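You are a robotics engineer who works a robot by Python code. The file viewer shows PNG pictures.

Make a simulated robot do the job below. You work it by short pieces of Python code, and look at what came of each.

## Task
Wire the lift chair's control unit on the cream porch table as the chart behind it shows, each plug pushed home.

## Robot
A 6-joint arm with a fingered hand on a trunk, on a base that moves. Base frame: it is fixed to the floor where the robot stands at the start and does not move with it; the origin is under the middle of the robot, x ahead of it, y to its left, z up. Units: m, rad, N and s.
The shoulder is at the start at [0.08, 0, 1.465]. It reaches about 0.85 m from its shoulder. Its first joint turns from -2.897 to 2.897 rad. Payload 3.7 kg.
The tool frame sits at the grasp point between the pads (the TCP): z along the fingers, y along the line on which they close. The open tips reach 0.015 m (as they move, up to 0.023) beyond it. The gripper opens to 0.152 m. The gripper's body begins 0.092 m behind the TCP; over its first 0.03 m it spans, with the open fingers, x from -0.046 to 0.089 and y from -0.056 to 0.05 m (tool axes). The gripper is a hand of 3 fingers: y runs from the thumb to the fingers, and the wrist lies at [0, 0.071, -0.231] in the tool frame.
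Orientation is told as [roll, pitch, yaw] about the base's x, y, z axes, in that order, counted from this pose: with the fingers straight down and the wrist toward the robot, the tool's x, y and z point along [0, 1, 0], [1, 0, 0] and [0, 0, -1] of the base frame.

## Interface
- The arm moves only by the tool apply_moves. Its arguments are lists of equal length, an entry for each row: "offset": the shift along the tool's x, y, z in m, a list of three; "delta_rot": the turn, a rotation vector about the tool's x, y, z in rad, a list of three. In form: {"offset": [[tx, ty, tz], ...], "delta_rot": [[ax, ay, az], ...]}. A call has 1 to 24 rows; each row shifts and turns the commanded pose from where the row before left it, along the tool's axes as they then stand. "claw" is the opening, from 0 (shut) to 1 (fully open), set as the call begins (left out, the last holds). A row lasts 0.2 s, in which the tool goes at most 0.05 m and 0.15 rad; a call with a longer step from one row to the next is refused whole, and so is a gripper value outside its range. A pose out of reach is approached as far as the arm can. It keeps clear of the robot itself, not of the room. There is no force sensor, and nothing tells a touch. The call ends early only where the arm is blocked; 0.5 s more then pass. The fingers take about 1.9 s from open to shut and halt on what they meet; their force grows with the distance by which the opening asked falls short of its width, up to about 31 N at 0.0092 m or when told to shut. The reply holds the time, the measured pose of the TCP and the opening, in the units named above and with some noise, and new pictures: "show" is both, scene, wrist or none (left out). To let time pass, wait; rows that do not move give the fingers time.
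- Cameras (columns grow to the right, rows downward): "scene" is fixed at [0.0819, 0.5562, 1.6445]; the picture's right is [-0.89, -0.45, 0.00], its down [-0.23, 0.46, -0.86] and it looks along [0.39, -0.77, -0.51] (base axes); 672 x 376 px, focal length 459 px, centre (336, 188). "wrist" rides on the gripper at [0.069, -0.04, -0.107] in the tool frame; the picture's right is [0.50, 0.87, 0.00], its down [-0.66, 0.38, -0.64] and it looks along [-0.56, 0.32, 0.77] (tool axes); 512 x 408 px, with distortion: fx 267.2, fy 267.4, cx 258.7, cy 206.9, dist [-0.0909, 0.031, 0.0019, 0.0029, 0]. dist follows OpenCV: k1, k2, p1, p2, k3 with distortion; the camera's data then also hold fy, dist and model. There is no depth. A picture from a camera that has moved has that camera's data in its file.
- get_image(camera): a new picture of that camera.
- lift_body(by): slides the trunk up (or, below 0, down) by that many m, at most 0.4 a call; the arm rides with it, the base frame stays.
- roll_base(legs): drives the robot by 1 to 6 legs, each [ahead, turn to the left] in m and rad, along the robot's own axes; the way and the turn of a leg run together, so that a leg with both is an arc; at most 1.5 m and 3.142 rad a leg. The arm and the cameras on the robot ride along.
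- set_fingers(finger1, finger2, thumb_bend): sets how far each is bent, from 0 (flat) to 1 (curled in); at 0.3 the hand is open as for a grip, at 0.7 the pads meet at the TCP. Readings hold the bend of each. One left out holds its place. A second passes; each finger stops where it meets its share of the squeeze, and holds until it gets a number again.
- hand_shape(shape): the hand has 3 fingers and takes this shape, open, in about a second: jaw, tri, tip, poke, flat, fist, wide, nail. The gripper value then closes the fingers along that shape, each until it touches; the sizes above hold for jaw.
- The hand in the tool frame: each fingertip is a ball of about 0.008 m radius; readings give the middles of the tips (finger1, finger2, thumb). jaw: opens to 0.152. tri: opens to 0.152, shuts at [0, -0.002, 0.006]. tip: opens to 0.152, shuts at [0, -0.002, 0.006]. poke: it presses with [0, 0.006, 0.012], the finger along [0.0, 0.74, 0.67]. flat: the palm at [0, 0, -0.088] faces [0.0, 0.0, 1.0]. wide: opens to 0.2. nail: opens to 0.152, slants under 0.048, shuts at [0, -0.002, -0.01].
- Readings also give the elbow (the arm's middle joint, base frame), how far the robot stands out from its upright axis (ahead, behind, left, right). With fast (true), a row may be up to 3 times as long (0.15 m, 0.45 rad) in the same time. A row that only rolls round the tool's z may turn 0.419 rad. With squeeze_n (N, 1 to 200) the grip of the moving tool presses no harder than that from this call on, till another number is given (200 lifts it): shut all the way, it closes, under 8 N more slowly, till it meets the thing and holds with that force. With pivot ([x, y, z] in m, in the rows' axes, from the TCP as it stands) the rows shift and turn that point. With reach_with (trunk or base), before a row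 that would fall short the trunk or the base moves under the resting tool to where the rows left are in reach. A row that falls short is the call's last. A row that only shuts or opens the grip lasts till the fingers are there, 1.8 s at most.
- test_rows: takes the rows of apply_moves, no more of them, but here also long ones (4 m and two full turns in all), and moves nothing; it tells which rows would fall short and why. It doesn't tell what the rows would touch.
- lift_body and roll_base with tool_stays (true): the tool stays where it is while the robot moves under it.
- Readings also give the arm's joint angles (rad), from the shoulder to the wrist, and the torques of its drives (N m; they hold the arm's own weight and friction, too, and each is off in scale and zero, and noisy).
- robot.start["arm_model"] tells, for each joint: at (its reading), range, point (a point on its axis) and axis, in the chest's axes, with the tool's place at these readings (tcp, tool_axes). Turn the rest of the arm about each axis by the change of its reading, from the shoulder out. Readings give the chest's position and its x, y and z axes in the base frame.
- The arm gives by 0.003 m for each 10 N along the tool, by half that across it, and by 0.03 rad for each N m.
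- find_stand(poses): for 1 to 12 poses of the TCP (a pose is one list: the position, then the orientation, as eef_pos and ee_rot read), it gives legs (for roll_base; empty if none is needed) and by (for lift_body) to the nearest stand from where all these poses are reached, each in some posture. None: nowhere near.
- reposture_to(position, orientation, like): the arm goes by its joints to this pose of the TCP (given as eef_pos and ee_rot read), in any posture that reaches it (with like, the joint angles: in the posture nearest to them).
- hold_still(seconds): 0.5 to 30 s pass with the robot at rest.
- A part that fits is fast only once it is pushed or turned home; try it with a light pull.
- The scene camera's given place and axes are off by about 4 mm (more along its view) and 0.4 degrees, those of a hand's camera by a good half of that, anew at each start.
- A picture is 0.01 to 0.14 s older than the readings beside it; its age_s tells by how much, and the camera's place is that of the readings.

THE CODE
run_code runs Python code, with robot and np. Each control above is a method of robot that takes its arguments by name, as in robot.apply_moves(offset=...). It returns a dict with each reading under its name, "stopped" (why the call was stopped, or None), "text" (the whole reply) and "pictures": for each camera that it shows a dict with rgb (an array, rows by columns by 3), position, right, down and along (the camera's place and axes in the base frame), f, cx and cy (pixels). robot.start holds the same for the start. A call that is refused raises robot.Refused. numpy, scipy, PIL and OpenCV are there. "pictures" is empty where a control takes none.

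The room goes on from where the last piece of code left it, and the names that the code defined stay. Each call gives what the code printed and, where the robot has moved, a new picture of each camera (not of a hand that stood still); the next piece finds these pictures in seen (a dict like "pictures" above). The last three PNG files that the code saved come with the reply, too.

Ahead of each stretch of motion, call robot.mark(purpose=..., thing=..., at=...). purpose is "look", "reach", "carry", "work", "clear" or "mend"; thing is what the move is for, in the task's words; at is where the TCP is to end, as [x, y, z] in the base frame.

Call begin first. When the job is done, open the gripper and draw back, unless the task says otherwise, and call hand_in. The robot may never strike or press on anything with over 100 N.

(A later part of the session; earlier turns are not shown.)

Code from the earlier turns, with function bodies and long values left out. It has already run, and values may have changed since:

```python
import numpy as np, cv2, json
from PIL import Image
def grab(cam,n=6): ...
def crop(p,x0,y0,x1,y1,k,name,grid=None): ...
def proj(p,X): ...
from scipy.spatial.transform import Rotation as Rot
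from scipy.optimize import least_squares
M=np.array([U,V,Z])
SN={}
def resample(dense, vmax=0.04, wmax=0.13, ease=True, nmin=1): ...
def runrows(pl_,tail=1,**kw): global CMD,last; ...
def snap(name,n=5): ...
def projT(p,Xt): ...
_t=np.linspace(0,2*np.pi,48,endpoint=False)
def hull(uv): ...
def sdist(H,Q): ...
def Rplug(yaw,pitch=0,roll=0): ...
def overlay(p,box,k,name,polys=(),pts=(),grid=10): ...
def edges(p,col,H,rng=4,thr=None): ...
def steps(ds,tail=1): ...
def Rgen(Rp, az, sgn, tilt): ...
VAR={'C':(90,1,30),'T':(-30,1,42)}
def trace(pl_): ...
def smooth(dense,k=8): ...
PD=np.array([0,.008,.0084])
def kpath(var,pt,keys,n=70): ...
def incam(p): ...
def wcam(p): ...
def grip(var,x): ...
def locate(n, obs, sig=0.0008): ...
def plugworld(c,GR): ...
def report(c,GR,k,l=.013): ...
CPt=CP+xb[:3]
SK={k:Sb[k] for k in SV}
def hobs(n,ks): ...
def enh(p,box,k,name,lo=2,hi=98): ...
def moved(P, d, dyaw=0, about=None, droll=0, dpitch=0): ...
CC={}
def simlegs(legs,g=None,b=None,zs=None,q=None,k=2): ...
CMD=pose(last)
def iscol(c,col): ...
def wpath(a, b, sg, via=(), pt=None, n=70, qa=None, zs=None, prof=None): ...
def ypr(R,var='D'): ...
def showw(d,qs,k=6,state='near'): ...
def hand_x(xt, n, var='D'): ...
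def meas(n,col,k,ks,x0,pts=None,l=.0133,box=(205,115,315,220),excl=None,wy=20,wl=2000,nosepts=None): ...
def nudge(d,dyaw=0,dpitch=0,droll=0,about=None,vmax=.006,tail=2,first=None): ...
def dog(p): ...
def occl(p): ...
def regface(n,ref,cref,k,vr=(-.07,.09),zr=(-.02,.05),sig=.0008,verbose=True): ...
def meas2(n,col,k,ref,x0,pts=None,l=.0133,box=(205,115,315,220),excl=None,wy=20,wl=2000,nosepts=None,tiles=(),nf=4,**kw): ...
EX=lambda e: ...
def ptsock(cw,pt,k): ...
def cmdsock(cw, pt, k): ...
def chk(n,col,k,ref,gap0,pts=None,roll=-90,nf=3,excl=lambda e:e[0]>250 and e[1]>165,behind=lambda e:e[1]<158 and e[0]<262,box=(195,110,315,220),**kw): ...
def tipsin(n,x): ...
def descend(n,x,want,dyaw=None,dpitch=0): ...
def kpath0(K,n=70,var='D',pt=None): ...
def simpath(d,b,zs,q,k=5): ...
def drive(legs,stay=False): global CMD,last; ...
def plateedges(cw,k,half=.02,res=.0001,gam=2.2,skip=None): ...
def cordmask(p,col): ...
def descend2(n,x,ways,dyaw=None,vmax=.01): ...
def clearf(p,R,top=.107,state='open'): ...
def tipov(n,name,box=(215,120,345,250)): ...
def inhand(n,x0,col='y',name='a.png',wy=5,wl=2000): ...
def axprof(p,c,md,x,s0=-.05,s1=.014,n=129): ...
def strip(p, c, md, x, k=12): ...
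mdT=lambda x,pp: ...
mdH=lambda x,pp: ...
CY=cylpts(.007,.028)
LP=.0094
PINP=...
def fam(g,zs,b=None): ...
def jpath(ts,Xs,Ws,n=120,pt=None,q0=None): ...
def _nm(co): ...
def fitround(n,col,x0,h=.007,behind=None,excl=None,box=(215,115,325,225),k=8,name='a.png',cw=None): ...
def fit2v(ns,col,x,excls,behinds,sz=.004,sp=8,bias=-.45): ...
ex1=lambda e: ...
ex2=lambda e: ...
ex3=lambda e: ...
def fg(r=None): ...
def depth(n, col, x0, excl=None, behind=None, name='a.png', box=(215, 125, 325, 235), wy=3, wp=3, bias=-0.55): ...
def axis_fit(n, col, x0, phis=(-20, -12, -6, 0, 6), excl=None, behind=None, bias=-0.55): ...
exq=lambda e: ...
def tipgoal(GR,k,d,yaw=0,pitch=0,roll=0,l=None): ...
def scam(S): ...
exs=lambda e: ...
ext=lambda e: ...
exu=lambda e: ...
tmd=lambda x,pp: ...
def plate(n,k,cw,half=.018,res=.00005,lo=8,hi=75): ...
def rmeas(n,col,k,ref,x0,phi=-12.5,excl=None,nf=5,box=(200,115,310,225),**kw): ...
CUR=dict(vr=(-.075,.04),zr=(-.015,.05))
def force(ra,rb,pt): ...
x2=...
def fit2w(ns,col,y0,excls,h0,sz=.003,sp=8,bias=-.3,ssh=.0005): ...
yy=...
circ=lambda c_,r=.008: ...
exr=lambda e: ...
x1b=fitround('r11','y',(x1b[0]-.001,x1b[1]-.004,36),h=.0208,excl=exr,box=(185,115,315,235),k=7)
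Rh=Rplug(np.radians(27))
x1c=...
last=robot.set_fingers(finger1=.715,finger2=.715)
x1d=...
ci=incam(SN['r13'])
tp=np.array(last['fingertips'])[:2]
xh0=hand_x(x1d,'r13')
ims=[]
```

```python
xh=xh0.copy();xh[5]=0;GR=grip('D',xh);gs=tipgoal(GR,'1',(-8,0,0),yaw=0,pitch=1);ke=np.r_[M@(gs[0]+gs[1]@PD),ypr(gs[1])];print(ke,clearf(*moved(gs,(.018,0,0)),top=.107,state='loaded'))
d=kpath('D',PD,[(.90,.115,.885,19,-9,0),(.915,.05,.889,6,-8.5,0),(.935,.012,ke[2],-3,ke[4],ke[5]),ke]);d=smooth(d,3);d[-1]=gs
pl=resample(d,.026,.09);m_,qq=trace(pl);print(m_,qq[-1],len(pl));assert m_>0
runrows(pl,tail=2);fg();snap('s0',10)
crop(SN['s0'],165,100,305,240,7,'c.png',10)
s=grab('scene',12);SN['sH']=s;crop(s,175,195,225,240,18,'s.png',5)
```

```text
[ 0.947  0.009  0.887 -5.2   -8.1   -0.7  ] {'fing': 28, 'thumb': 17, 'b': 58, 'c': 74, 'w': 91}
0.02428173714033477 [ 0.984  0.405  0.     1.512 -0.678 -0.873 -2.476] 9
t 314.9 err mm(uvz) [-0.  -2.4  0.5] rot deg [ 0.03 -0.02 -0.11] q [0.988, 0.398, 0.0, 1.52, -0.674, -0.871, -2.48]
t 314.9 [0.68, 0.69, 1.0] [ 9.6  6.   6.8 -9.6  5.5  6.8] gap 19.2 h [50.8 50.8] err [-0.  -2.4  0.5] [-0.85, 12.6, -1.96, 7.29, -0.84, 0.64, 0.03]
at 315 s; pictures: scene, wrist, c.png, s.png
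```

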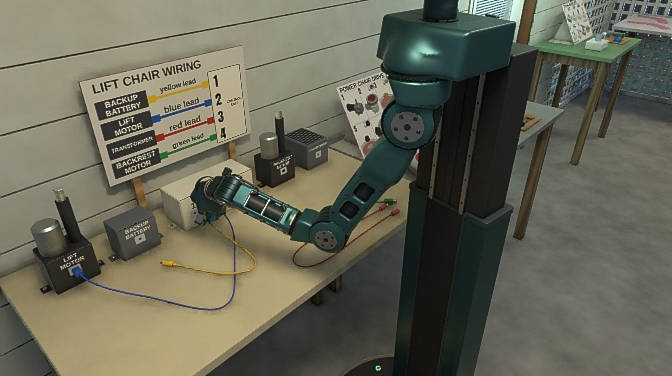

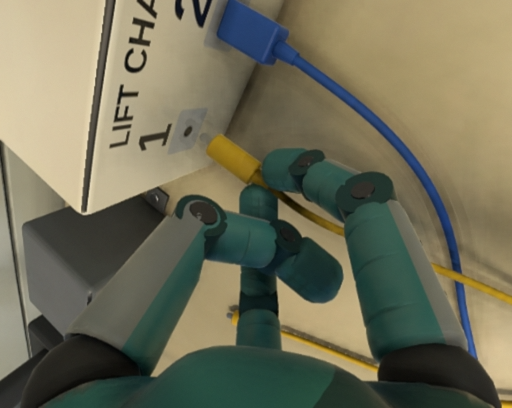

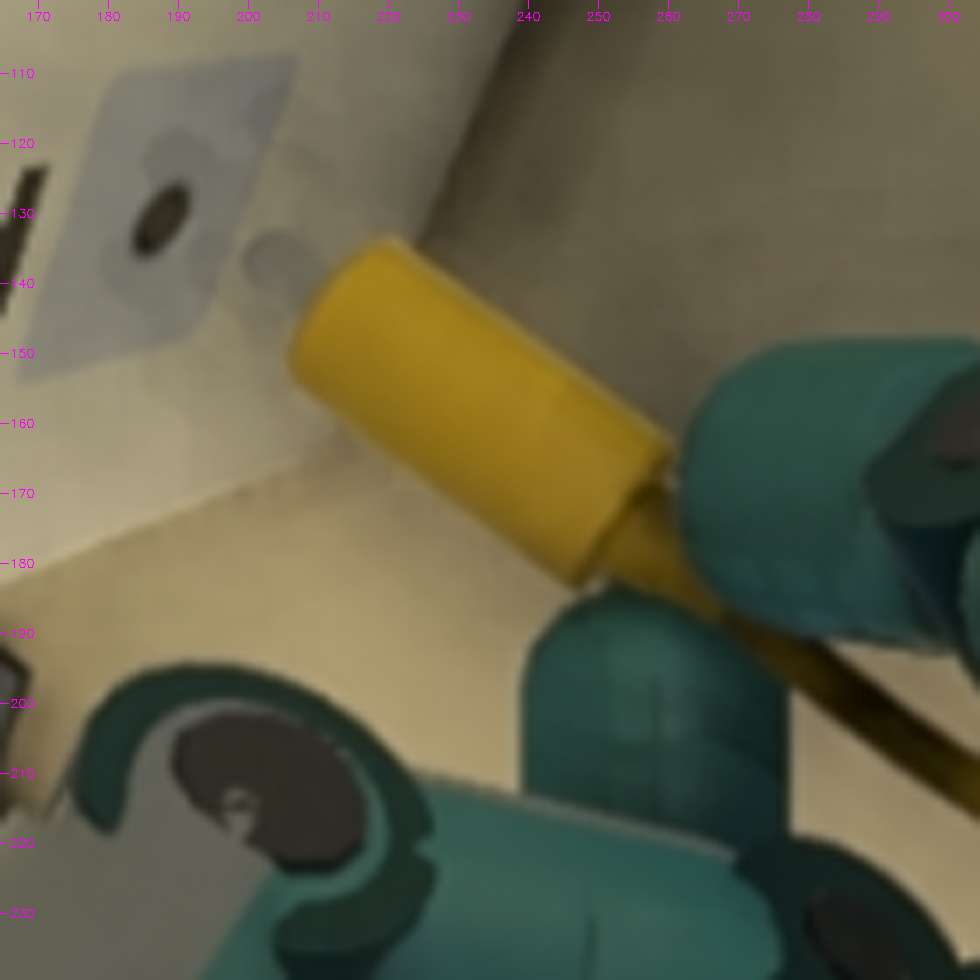

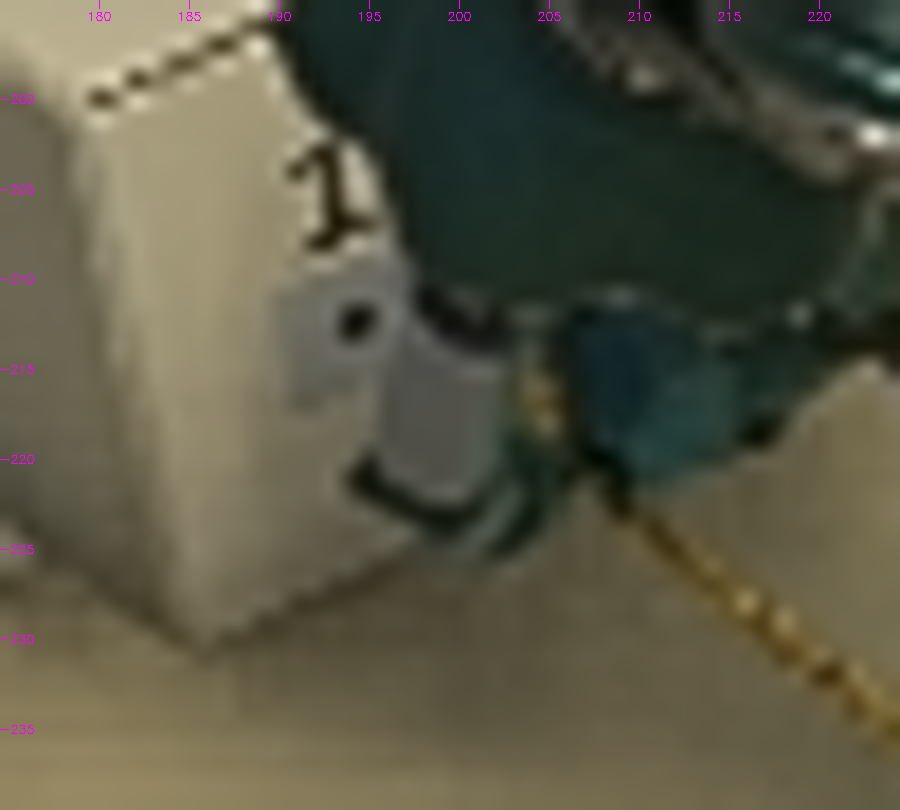

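```python
exv=lambda e:(e[0]>247 and e[1]>164) 
nb=lambda e:False
out_,c_q,md_q,E_q=axis_fit('s0','y',xh,phis=(-28,-25,-22,-19,-16,-13),excl=exv,behind=nb,bias=-.5)
o14,c14,md14,_=axis_fit('r14','y',xh,phis=(-25,-22,-19),excl=lambda e:(e[0]>226 and e[1]<168 and e[0]<262 and e[1]-135<(e[0]-210)*.8) or exv(e),behind=nb,bias=-.5)
G_D=Rgen(np.eye(3),*VAR['D']);v_=G_D@CPt-xh0[:3];print('phi on y2',np.degrees(np.arcsin(Rplug(*xh0[3:5])[:,0]@v_/np.linalg.norm(v_))))
xx=fitround('o1','y',(.955,.173,62),excl=lambda e:e[0]>277 and e[1]>160,behind=lambda e:e[1]>190 and e[0]<280,name='x.png')
Image.fromarray(np.vstack([strip(SN['o1'],wcam(SN['o1']),tmd,xx,14),strip(SN['r14'],c14,md14,o14[-22],14),strip(SN['s0'],c_q,md_q,out_[-22],14),strip(SN['r9'],wcam(SN['r9']),lambda x,pp:(pp@Rplug(x[3],x[4]).T+x[:3])@M,yy,14)])).save('x.png')
```

```text
-28 cost 10.7 front [38.6  3.2 -6.1] tip [47.9  4.2 -5.4] yaw,pitch [5.7 3.9] skew -6.9 tips [[-40.3, -8.9, -0.2], [-38.0, 10.2, -0.1]] pin shows 5.0
-25 cost 6.52 front [38.   2.5 -4.7] tip [47.3  3.2 -3.6] yaw,pitch [4.5 6.7] skew -5.7 tips [[-39.6, -9.1, 0.3], [-37.7, 10.1, 0.4]] pin shows 5.6
-22 cost 3.59 front [37.4  1.7 -3.4] tip [46.6  2.2 -1.8] yaw,pitch [3.2 9.5] skew -4.4 tips [[-38.9, -9.2, 0.8], [-37.4, 9.9, 0.8]] pin shows 6.1
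-19 cost 1.94 front [36.8  1.  -2.1] tip [46.   1.3 -0.1] yaw,pitch [ 1.8 12.3] skew -3.1 tips [[-38.3, -9.4, 1.2], [-37.3, 9.8, 1.3]] pin shows 6.6
-16 cost 1.6 front [36.2  0.2 -0.7] tip [45.3  0.3  1.7] yaw,pitch [ 0.4 15.1] skew -1.8 tips [[-37.7, -9.6, 1.5], [-37.2, 9.6, 1.7]] pin shows 7.1
-13 cost 2.5 front [35.7 -0.5  0.6] tip [44.6 -0.7  3.4] yaw,pitch [-1.1 17.8] skew -0.4 tips [[-37.3, -9.7, 1.9], [-37.1, 9.5, 2.1]] pin shows 7.6
-25 cost 2.26 front [38.4  3.4 -5.1] tip [47.7  4.3 -3.9] yaw,pitch [5.2 7.1] skew -6.4 tips [[-40.1, -9.4, 1.0], [-38.0, 9.6, 1.1]] pin shows 5.6
-22 cost 1.16 front [37.7  2.6 -3.6] tip [47.   3.2 -2. ] yaw,pitch [3.9 9.9] skew -5.1 tips [[-39.3, -9.5, 1.4], [-37.6, 9.6, 1.4]] pin shows 6.1
-19 cost 0.95 front [37.1  1.7 -2.2] tip [46.2  2.1 -0.2] yaw,pitch [ 2.5 12.7] skew -3.8 tips [[-38.6, -9.6, 1.7], [-37.4, 9.5, 1.7]] pin shows 6.6
phi on y2 -23.289083566819315
front [0.954 0.17  0.846] yaw 61.3 60 0.08 bias 0.39 tips [-21.6   0.9   3.8]
sin tilt 0.248
sin tilt 0.284
sin tilt 0.284
sin tilt 0.362
at 315 s; pictures: x.png
```

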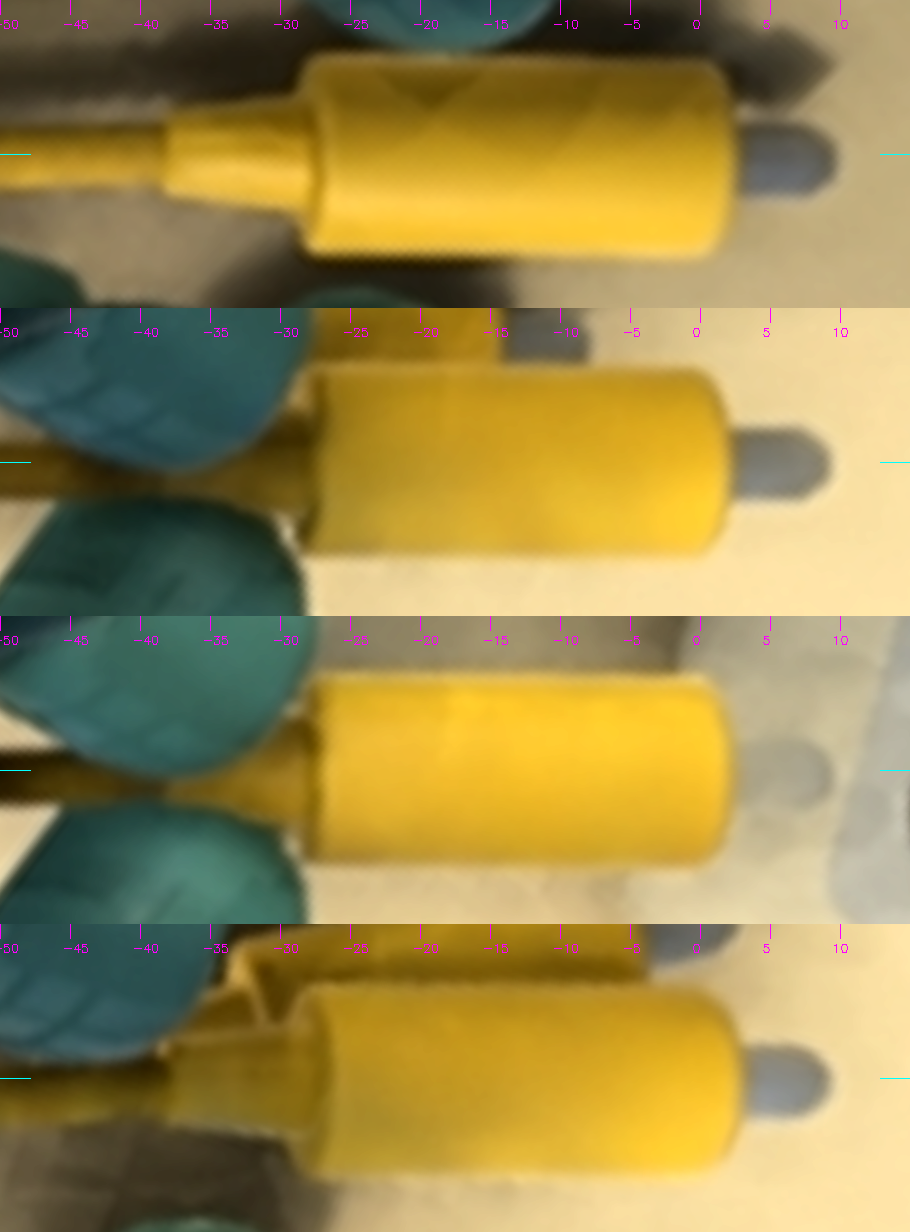

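```python
xh=out_[-19];GR=grip('D',xh);tipT=GR[0]+GR[1][:,0]*LP
cwa=CC['s0']=locate('s0',hobs('s0',('1',)));t_=report(cwa,GR,'1',LP)*1e3;X_,Rp_=plugworld(cwa,GR);e_=Rot.from_matrix(Rp_).as_euler('ZYX',degrees=True)
robot.mark(purpose='work',thing='yellow lead plug into socket 1',at=(CMD[0]+M.T@[.018,.003,-.002]).tolist())
nudge(np.array([-1.3,0,0])-t_,dyaw=-e_[0],dpitch=e_[1]+.5,about=tipT,first=np.array([-5,0,0])-t_,tail=2)
def rmeas(n,col,k,ref,x0,phi=-19,excl=None,nf=5,box=(170,95,290,215),**kw):
    if nf: snap(n,nf)
    o_,c_,md_,E_=axis_fit(n,col,x0,phis=(phi,),excl=excl or exv,behind=nb,bias=-.5);x=o_[phi]
    cw=CC[n]=regface(n,ref,CC[ref],k,**kw);GR=grip('D',x);t=report(cw,GR,k,LP)*1e3;report(wcam(SN[n]),GR,k,LP)
    overlay(SN[n],box,7,'a.png',[hull(proj(c_,md_(x))),hull(proj(c_,md_(x,PINP))),projT(cw,SK[k]+np.c_[0*_t,.00325*np.cos(_t),.00325*np.sin(_t)])],list(E_))
    enh(SN[n],box,7,'c.png');Image.fromarray(strip(SN[n],c_,md_,x,14)).save('b.png');fg();return x,GR,t,cw
xh,GR,t_,cw_=rmeas('s1','y','1','s0',xh,**CUR)
```

```text
cam corr [-0.224  0.088 -0.099] [0.003 0.007 0.004] res 0.006627110755260901
front-sock [-18.904  -4.162   2.111] tip-sock [-9.545 -4.707  2.805] yaw,pitch,roll [-3.332  4.234 -0.437]
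t 316.5 err mm(uvz) [-1.1 -1.1  1.3] rot deg [-0.07 -0.19 -0.34] q [1.018, 0.449, 0.0, 1.482, -0.543, -0.887, -2.606]
-19 cost 4.27 front [36.9  1.1 -2.1] tip [46.   1.4 -0.1] yaw,pitch [ 2.  12.4] skew -3.3 tips [[-38.4, -9.4, 1.3], [-37.3, 9.8, 1.4]] pin shows 6.6
reg corr [ 0.437 -0.173 -0.051] [-0.    -0.003 -0.018] 4481 rms 1.08
front-sock [-11.076   0.526   0.762] tip-sock [-1.677  0.527  0.896] yaw,pitch,roll [ 0.005  0.814 -0.685]
front-sock [-11.54    0.714   0.81 ] tip-sock [-2.141  0.717  0.943] yaw,pitch,roll [ 0.023  0.811 -0.686]
sin tilt 0.231
t 316.5 [0.68, 0.69, 1.0] [ 9.6  6.   6.8 -9.6  5.5  6.8] gap 19.2 h [51.9 51.8] err [-1.1 -1.1  1.3] [-0.62, 13.34, -1.88, 7.28, -0.67, 0.76, 0.02]
at 316 s; pictures: scene, wrist, a.png, c.png, b.png
```

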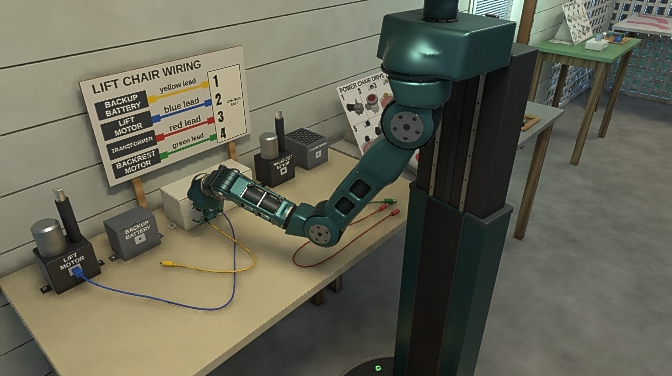

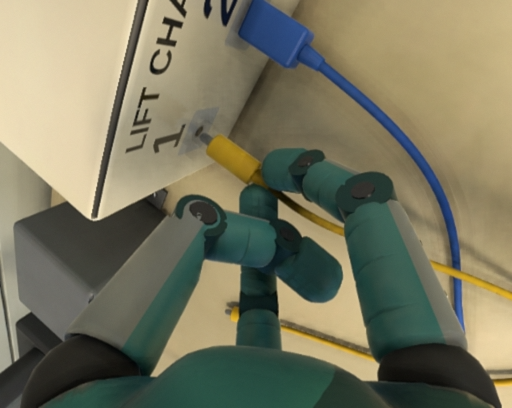

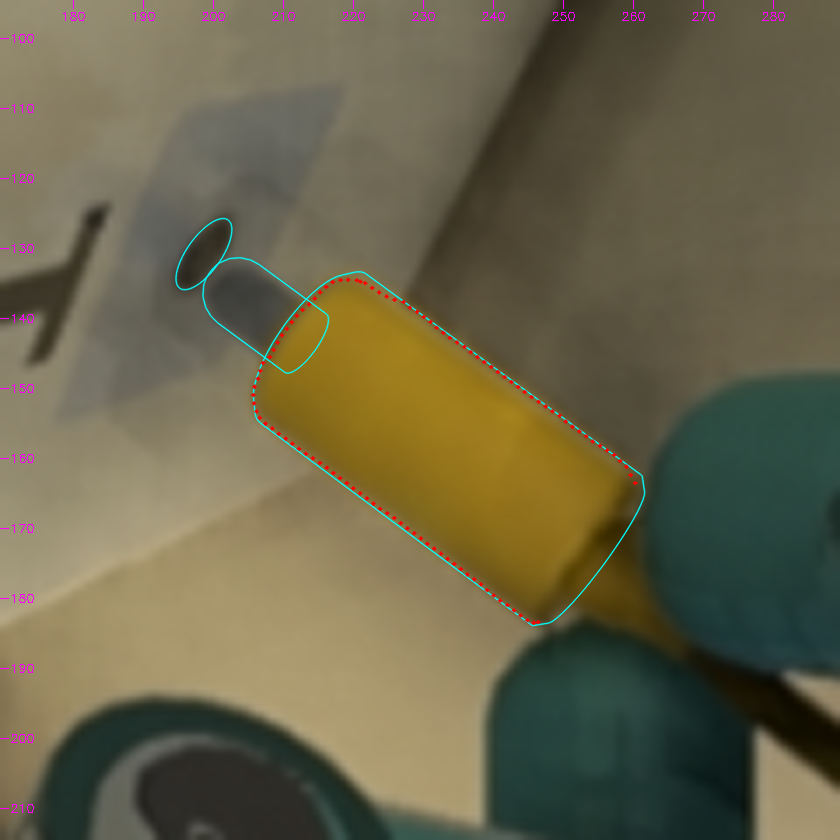

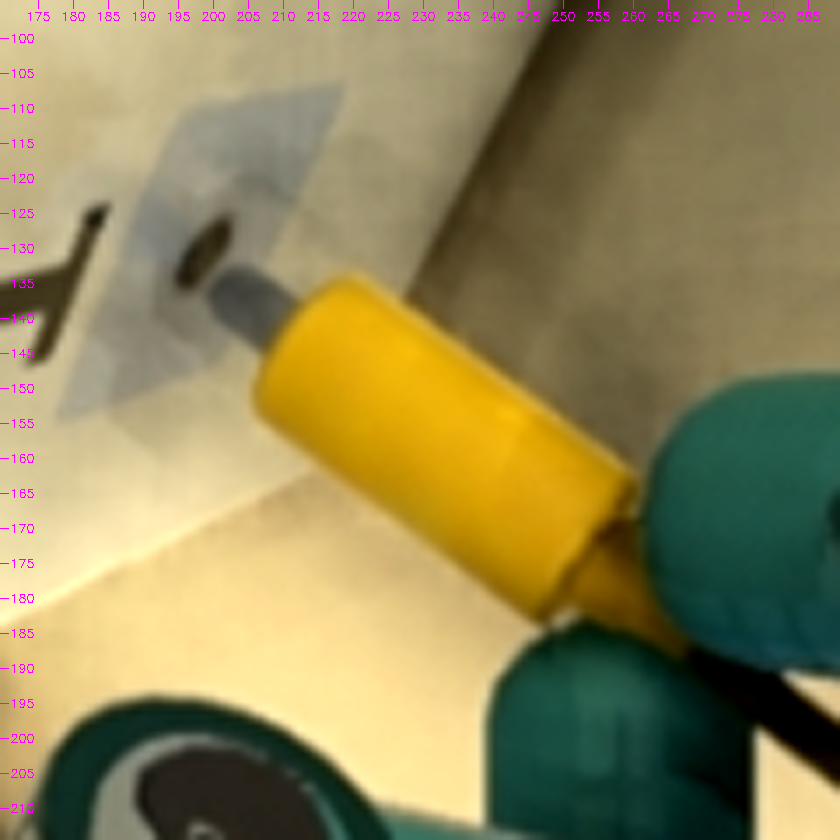

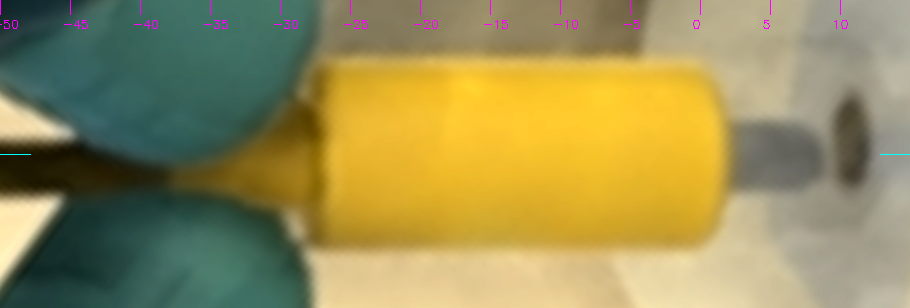

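```python
ra=last
nudge((3.3,-.5,-.9),first=(0.6,-.5,-.9),vmax=.002,tail=2)
tipT=GR[0]+GR[1][:,0]*LP
force(ra,last,tipT)
xh2,GR2,t_,cw_=rmeas('s2','y','1','s1',xh,**CUR)
print(np.round(xh2[:3]*1e3,1),np.degrees(xh2[3:5]),np.round(xh[:3]*1e3,1),np.degrees(xh[3:5]))
```

```text
t 317.5 err mm(uvz) [-0.5 -0.9  1.3] rot deg [-0.02 -0.31 -0.2 ] q [1.019, 0.456, 0.0, 1.461, -0.546, -0.874, -2.601]
robot pushes with (u,v,z) [ 0.3 -0.1  0.6] +- [1.3 0.4 0.9] resid [ 0.05 -0.03  0.03  0.03  0.   -0.01]
-19 cost 5.78 front [37.   0.5 -2.1] tip [46.2  0.8 -0.1] yaw,pitch [ 1.4 12.2] skew -2.7 tips [[-38.4, -9.3, 1.2], [-37.6, 9.9, 1.3]] pin shows 6.6
reg corr [0.04  0.019 0.343] [ 0.06   0.01  -0.019] 4405 rms 0.86
front-sock [-7.784  0.269 -0.555] tip-sock [ 1.615  0.171 -0.453] yaw,pitch,roll [-0.597  0.623 -0.736]
front-sock [-7.791  0.148 -0.938] tip-sock [ 1.608  0.053 -0.831] yaw,pitch,roll [-0.578  0.649 -0.79 ]
sin tilt 0.231
t 317.5 [0.68, 0.69, 1.0] [ 9.6  6.   6.8 -9.6  5.5  6.8] gap 19.2 h [51.  50.9] err [-0.5 -0.9  1.3] [-0.48, 13.79, -1.89, 7.61, -0.73, 0.91, 0.01]
[37.   0.5 -2.1] [ 1.36  12.199] [36.9  1.1 -2.1] [ 2.04  12.436]
at 317 s; pictures: scene, wrist, a.png, c.png, b.png
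```

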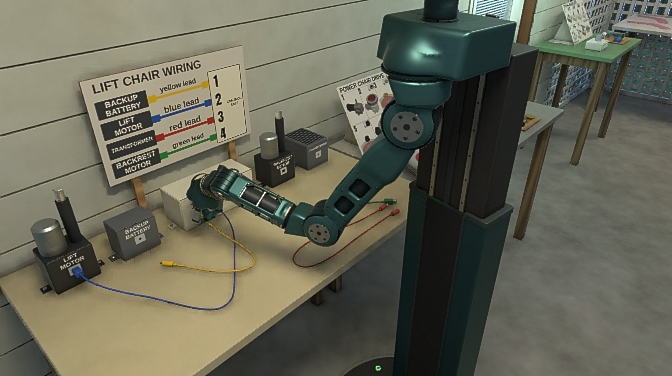

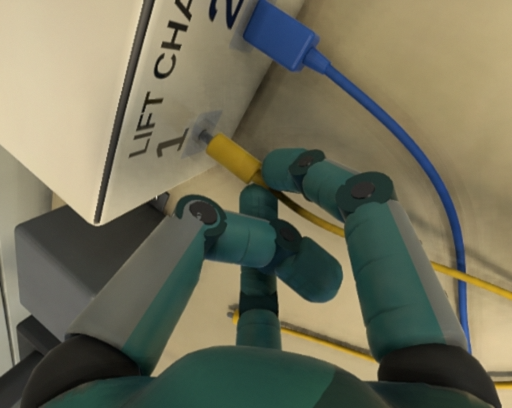

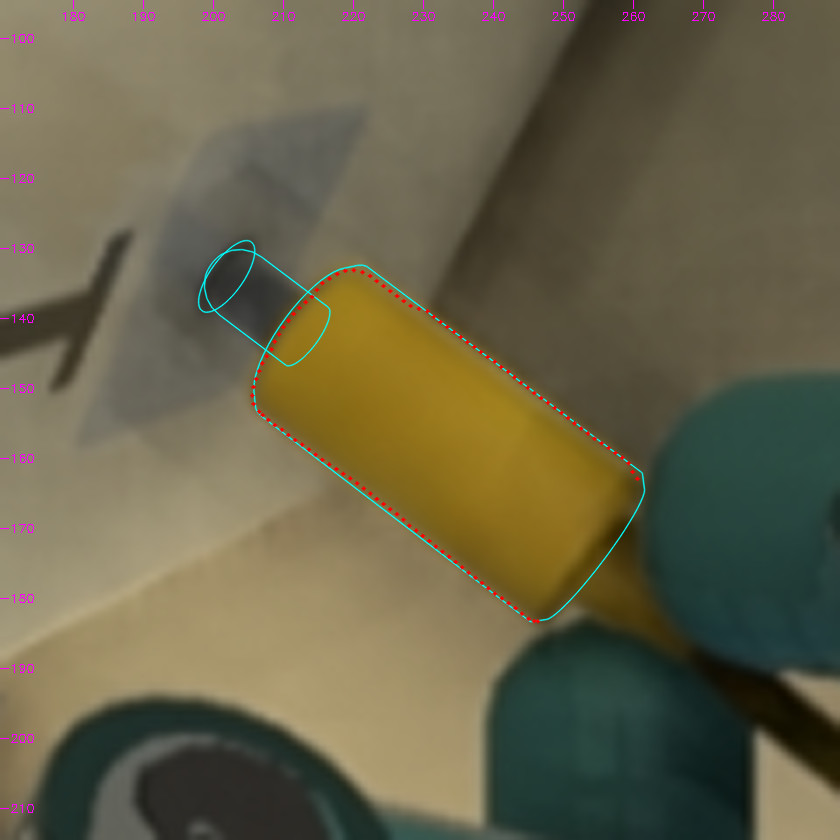

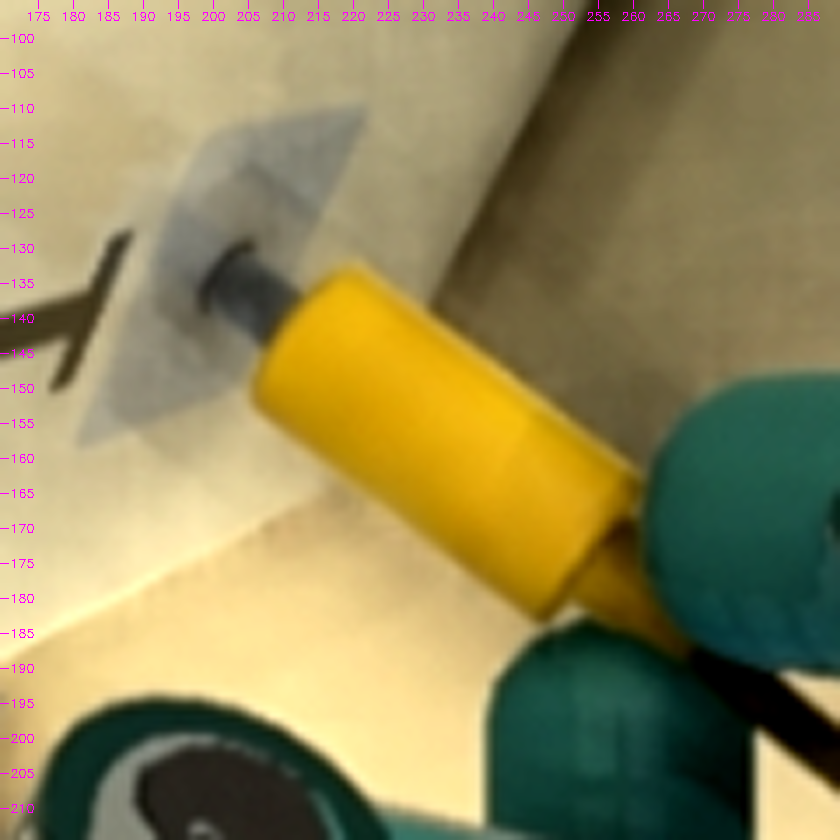

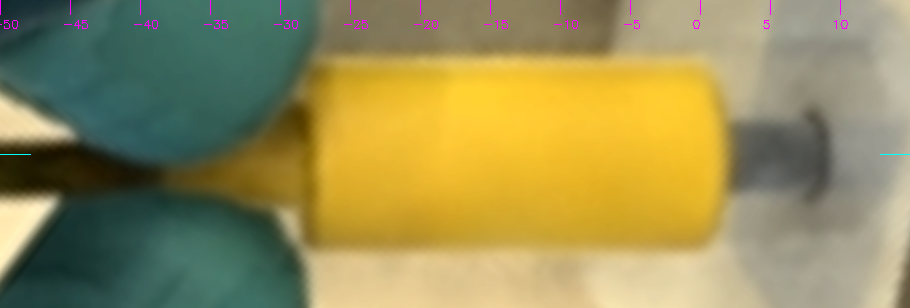

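```python
ra=last
nudge((10,0,0),vmax=.002,tail=1)
force(ra,last,tipT)
xh3,GR3,t_,cw_=rmeas('s3','y','1','s2',xh2,**CUR)
```

```text
t 318.9 err mm(uvz) [-5.2 -1.2 -0.3] rot deg [-0.07  0.1  -0.22] q [1.028, 0.476, 0.0, 1.424, -0.541, -0.864, -2.602]
robot pushes with (u,v,z) [ 8.1 -0.4 -0.3] +- [1.3 0.4 0.9] resid [ 0.08  0.67 -0.13  0.12 -0.05 -0.04]
-19 cost 7.64 front [35.8  1.7 -2.7] tip [45.   2.2 -0.6] yaw,pitch [ 3.2 12.5] skew -4.5 tips [[-37.5, -9.2, 1.8], [-35.9, 9.9, 1.8]] pin shows 6.6
reg corr [-0.741 -0.075 -0.818] [-0.002 -0.023  0.011] 3936 rms 0.63
front-sock [-4.051  0.973 -2.112] tip-sock [ 5.346  1.178 -2.016] yaw,pitch,roll [ 1.25   0.589 -0.438]
front-sock [-3.346  1.03  -1.318] tip-sock [ 6.051  1.234 -1.225] yaw,pitch,roll [ 1.239  0.566 -0.441]
sin tilt 0.231
t 318.9 [0.68, 0.69, 1.0] [ 9.6  6.   6.8 -9.6  5.5  6.8] gap 19.2 h [49.4 49.3] err [-5.2 -1.2 -0.3] [1.17, 17.37, -1.88, 8.34, -1.2, 2.09, -0.03]
at 319 s; pictures: scene, wrist, a.png, c.png, b.png
```

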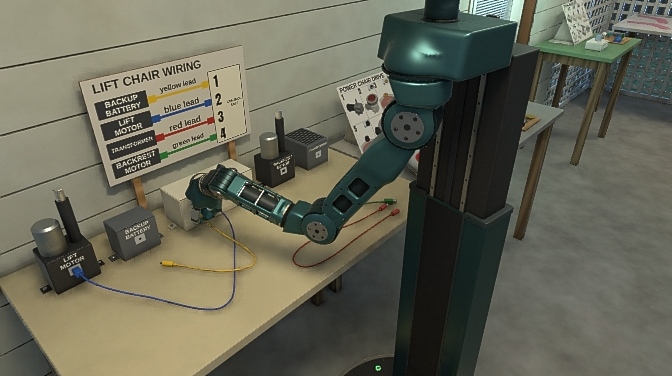

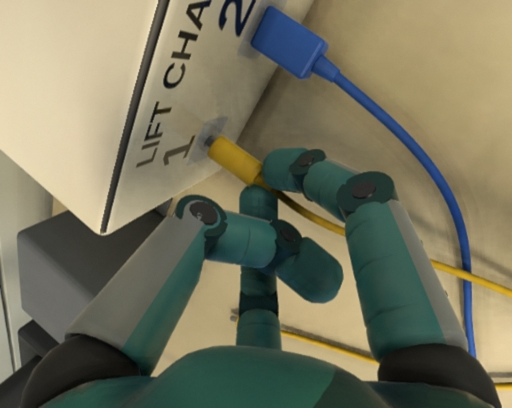

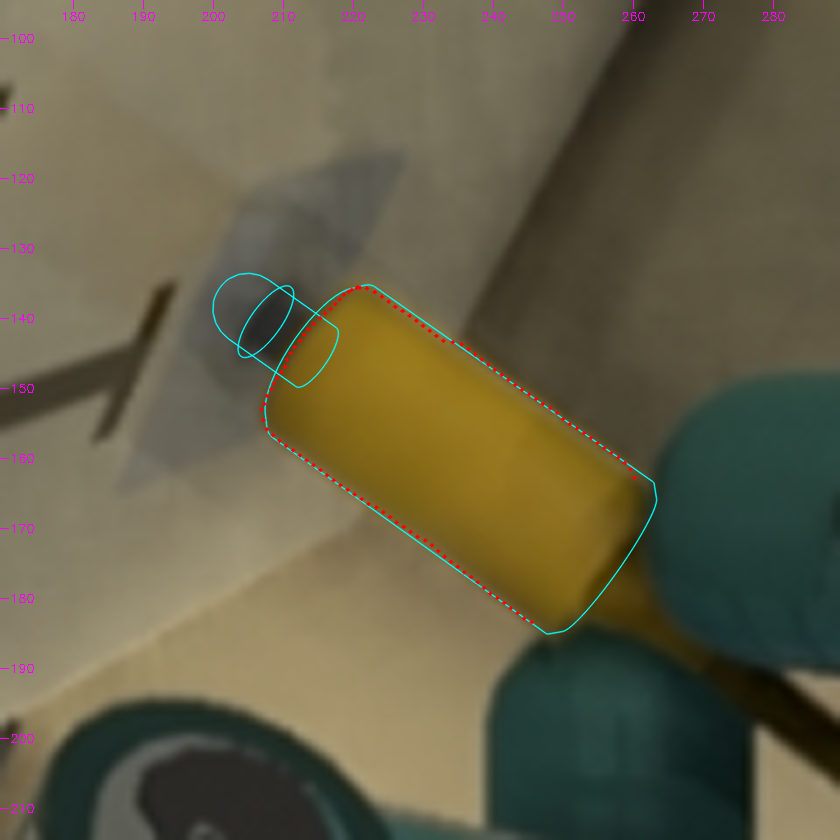

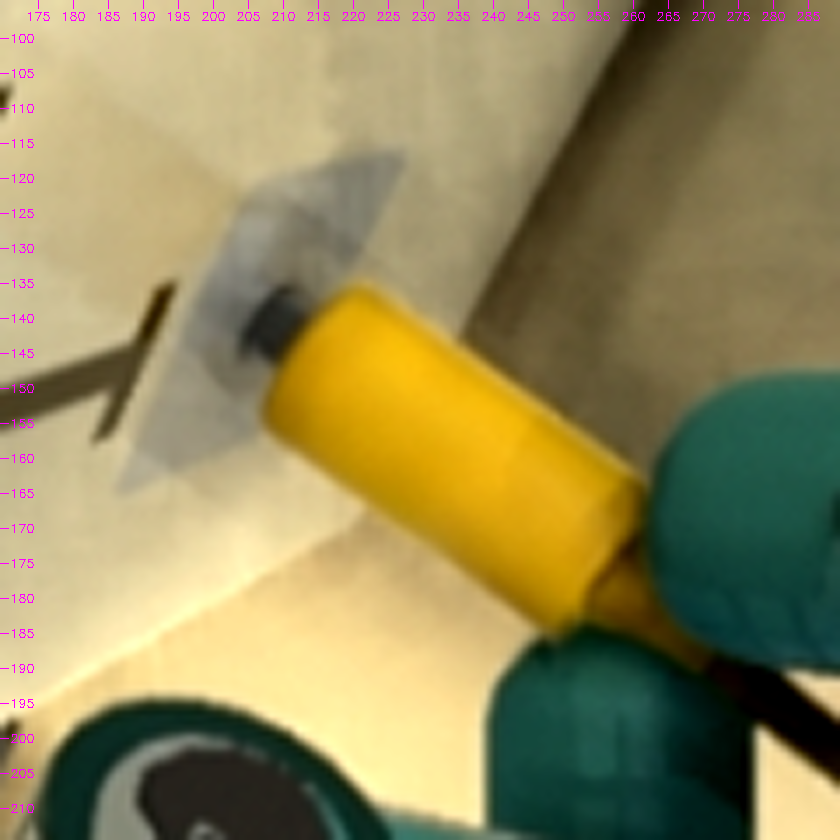

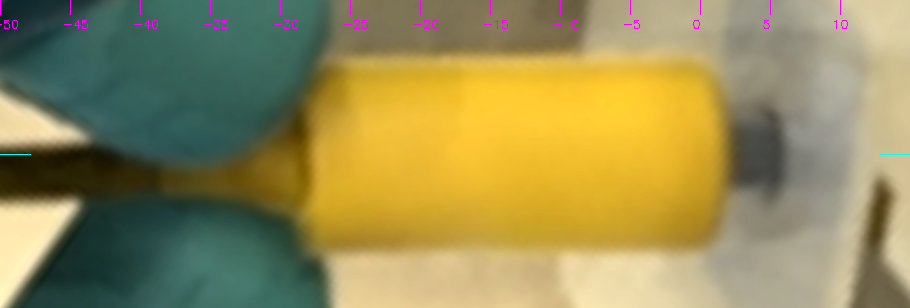

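```python
nudge((8,0,1.6),vmax=.002,tail=1)
force(ra,last,tipT)
xh4,GR4,t_,cw_=rmeas('s4','y','1','s3',xh3,**CUR)
```

```text
t 320.6 err mm(uvz) [-5.  -0.6 -0.1] rot deg [-0.12  0.04 -0.3 ] q [1.033, 0.503, 0.0, 1.384, -0.541, -0.852, -2.599]
robot pushes with (u,v,z) [11.2  1.  -1.3] +- [1.3 0.4 0.9] resid [-0.08  0.65 -0.2  -0.04 -0.07  0.02]
-19 cost 5.67 front [36.1  1.1 -2.8] tip [45.3  1.3 -1. ] yaw,pitch [ 1.3 11.6] skew 0.1 tips [[-36.5, -9.1, 3.3], [-36.5, 9.7, 1.2]] pin shows 6.6
reg corr [-0.706 -0.438  0.336] [0.005 0.013 0.023] 3685 rms 0.84
front-sock [ 3.996  0.358 -0.458] tip-sock [13.395  0.239 -0.52 ] yaw,pitch,roll [-0.727 -0.38  -0.905]
front-sock [ 4.759  0.775 -0.783] tip-sock [14.158  0.652 -0.843] yaw,pitch,roll [-0.75  -0.366 -0.905]
sin tilt 0.231
t 320.6 [0.69, 0.68, 1.0] [  8.8   4.3   5.4 -10.    5.6   7. ] gap 18.9 h [53.2 50.8] err [-5.  -0.6 -0.1] [0.68, 18.09, -1.91, 8.3, -1.16, 2.57, 0.15]
at 321 s; pictures: scene, wrist, a.png, c.png, b.png
```

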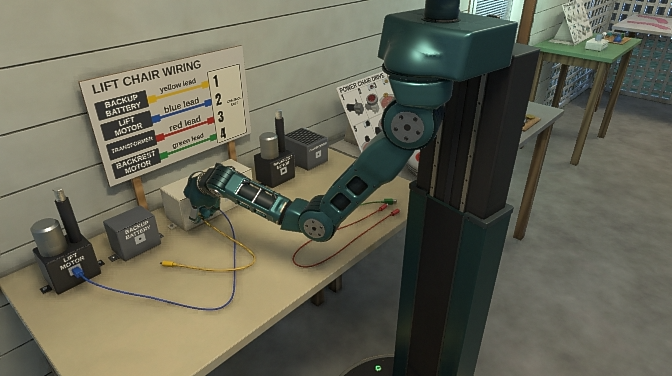

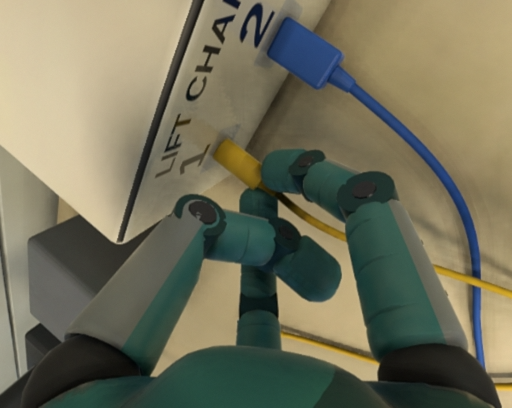

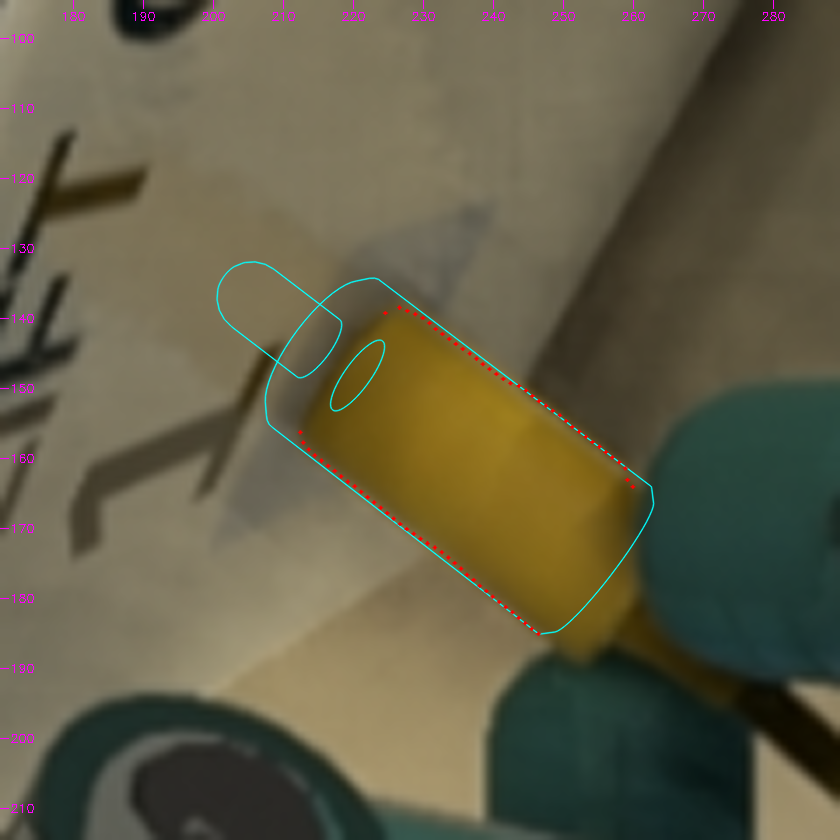

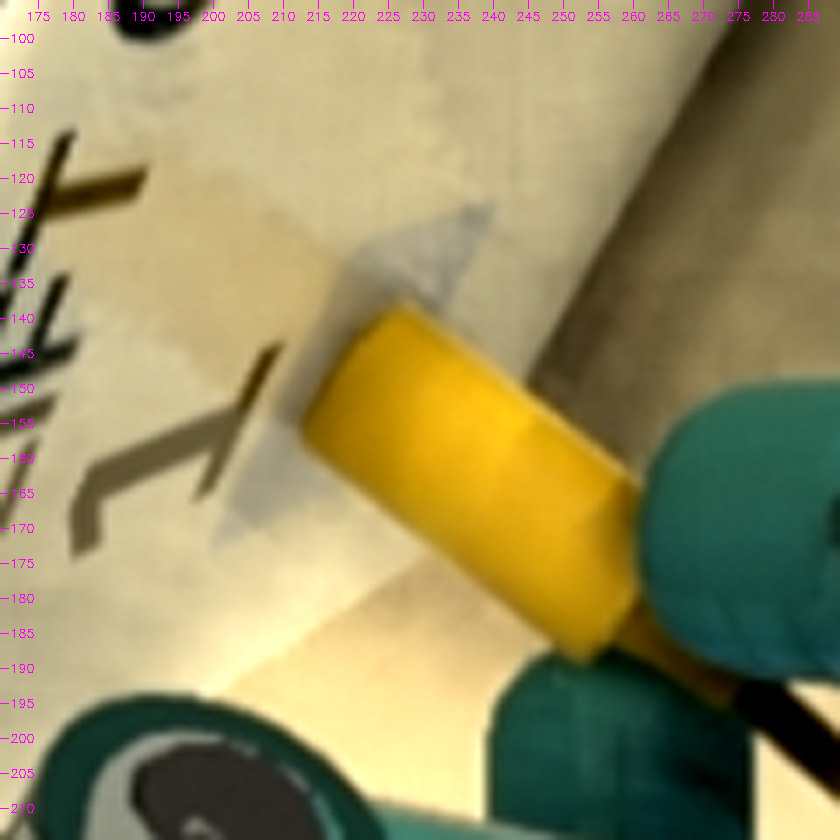

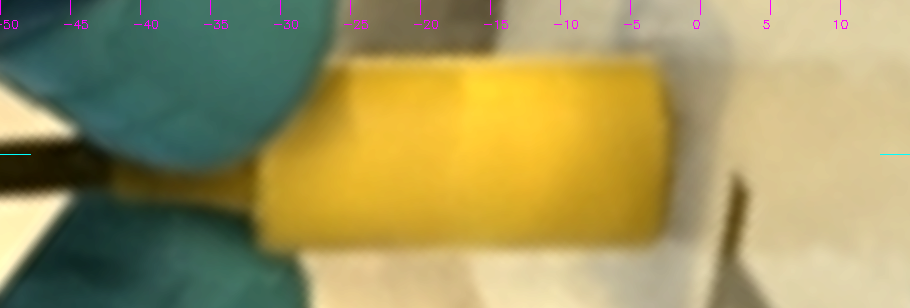

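```python
def sockfit(n,col,k,cw,g0=1.0,excl=None,box=(170,95,290,215),bias=-.5,yaw0=0):
    p=SN[n];p['behind']=nb
    md=lambda x,pp=CY: pp@Rplug(x[3],x[4]).T+SK[k]+x[:3]*1e-3
    x=np.array([-g0,0,0,0,0.])
    for it in range(3):
        E=np.array([e for e in edges(p,col,hull(projT(cw,md(x))),4) if not (excl or exv)(e)])
        def f(x):
            r0=sdist(hull(projT(cw,md(x))),E)-bias;r0=np.sign(r0)*np.sqrt(.5*(np.sqrt(1+r0**2/.25)-1))
            return np.r_[r0,x[1]*1.0,x[2]*3.0,x[3]*20,x[4]*40]
        x=least_squares(f,x,x_scale='jac').x
    print('front-sock',np.round(x[:3],2),'yaw,pitch',np.round(np.degrees(x[3:]),1),len(E))
    overlay(p,box,7,'a.png',[hull(projT(cw,md(x))),projT(cw,SK[k]+np.c_[0*_t,.007*np.cos(_t),.007*np.sin(_t)])],list(E))
    print('tips',[np.round(ptsock(cw,t,k),1).tolist() for t in p['r']['fingertips']])
    return x
sockfit('s2','y','1',CC['s2'],7.5);sockfit('s3','y','1',CC['s3'],4);xs=sockfit('s4','y','1',CC['s4'],.5)
```

```text
front-sock [-8.18 -0.03  0.12] yaw,pitch [ 0.3 -0.3] 108
tips [[-46.3, -8.6, 0.3], [-45.2, 10.6, 0.2], [-89.0, 3.5, 36.6]]
front-sock [-5.   -0.14  0.03] yaw,pitch [1.6 0.3] 105
tips [[-41.3, -9.0, -0.6], [-40.2, 10.1, -0.8], [-84.6, 3.4, 34.7]]
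front-sock [0.21 0.18 0.05] yaw,pitch [-0.6 -0.3] 94
tips [[-32.6, -8.2, 3.3], [-32.4, 10.6, 0.9], [-75.3, 2.8, 36.6]]
at 321 s; pictures: a.png
```

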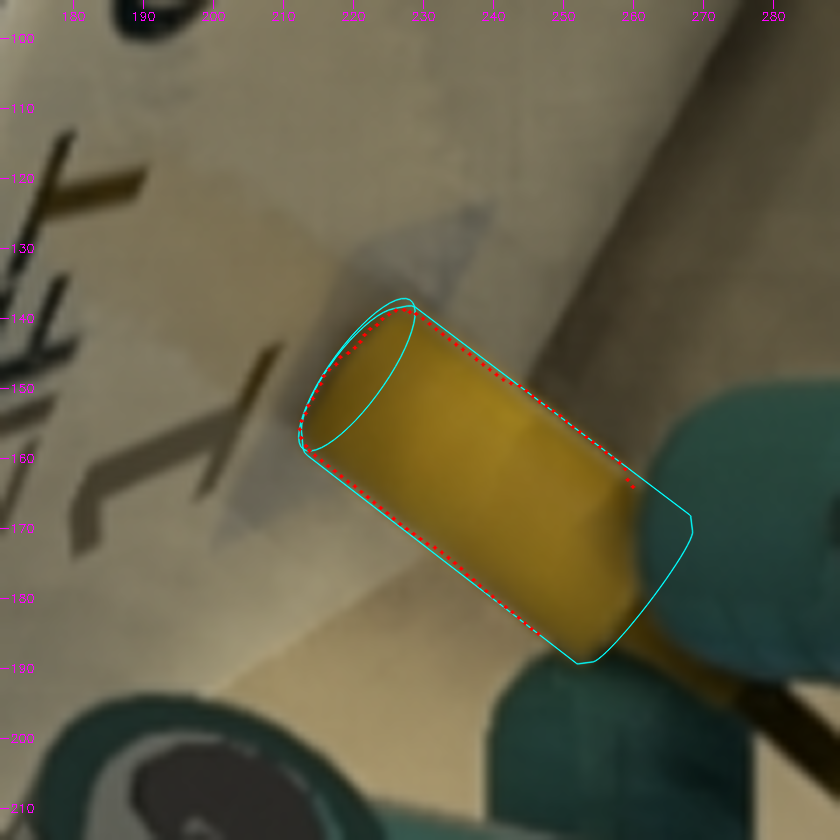

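```python
nudge((-15,0,-1.2),vmax=.004,tail=1)
force(ra,last,tipT);snap('s5',3);CC['s5']=regface('s5','s4',CC['s4'],'1',**CUR);xs=sockfit('s5','y','1',CC['s5'],.5);fg();enh(SN['s5'],(170,95,290,215),7,'c.png')
```

```text
t 322.0 err mm(uvz) [1.5 0.2 2.1] rot deg [ 0.02 -0.59 -0.23] q [1.023, 0.466, 0.0, 1.447, -0.548, -0.864, -2.599]
robot pushes with (u,v,z) [-4.7  1.1 -1.3] +- [1.3 0.4 0.9] resid [-0.03  0.15 -0.05 -0.02 -0.02  0.01]
reg corr [-0.405 -1.225  0.562] [ 0.002 -0.002 -0.016] 3951 rms 0.63
front-sock [-0.31  0.13  0.05] yaw,pitch [-0.5 -0.1] 110
tips [[-40.1, -5.2, 3.6], [-39.8, 10.6, 1.3], [-83.3, 2.6, 37.6]]
t 322.0 [0.71, 0.68, 1.0] [  5.8   4.5   5.3 -10.    5.6   7. ] gap 15.9 h [54.1 51.9] err [1.5 0.2 2.1] [-2.0, 11.47, -1.91, 6.46, -0.07, 0.05, 0.1]
at 322 s; pictures: scene, wrist, a.png, c.png
```

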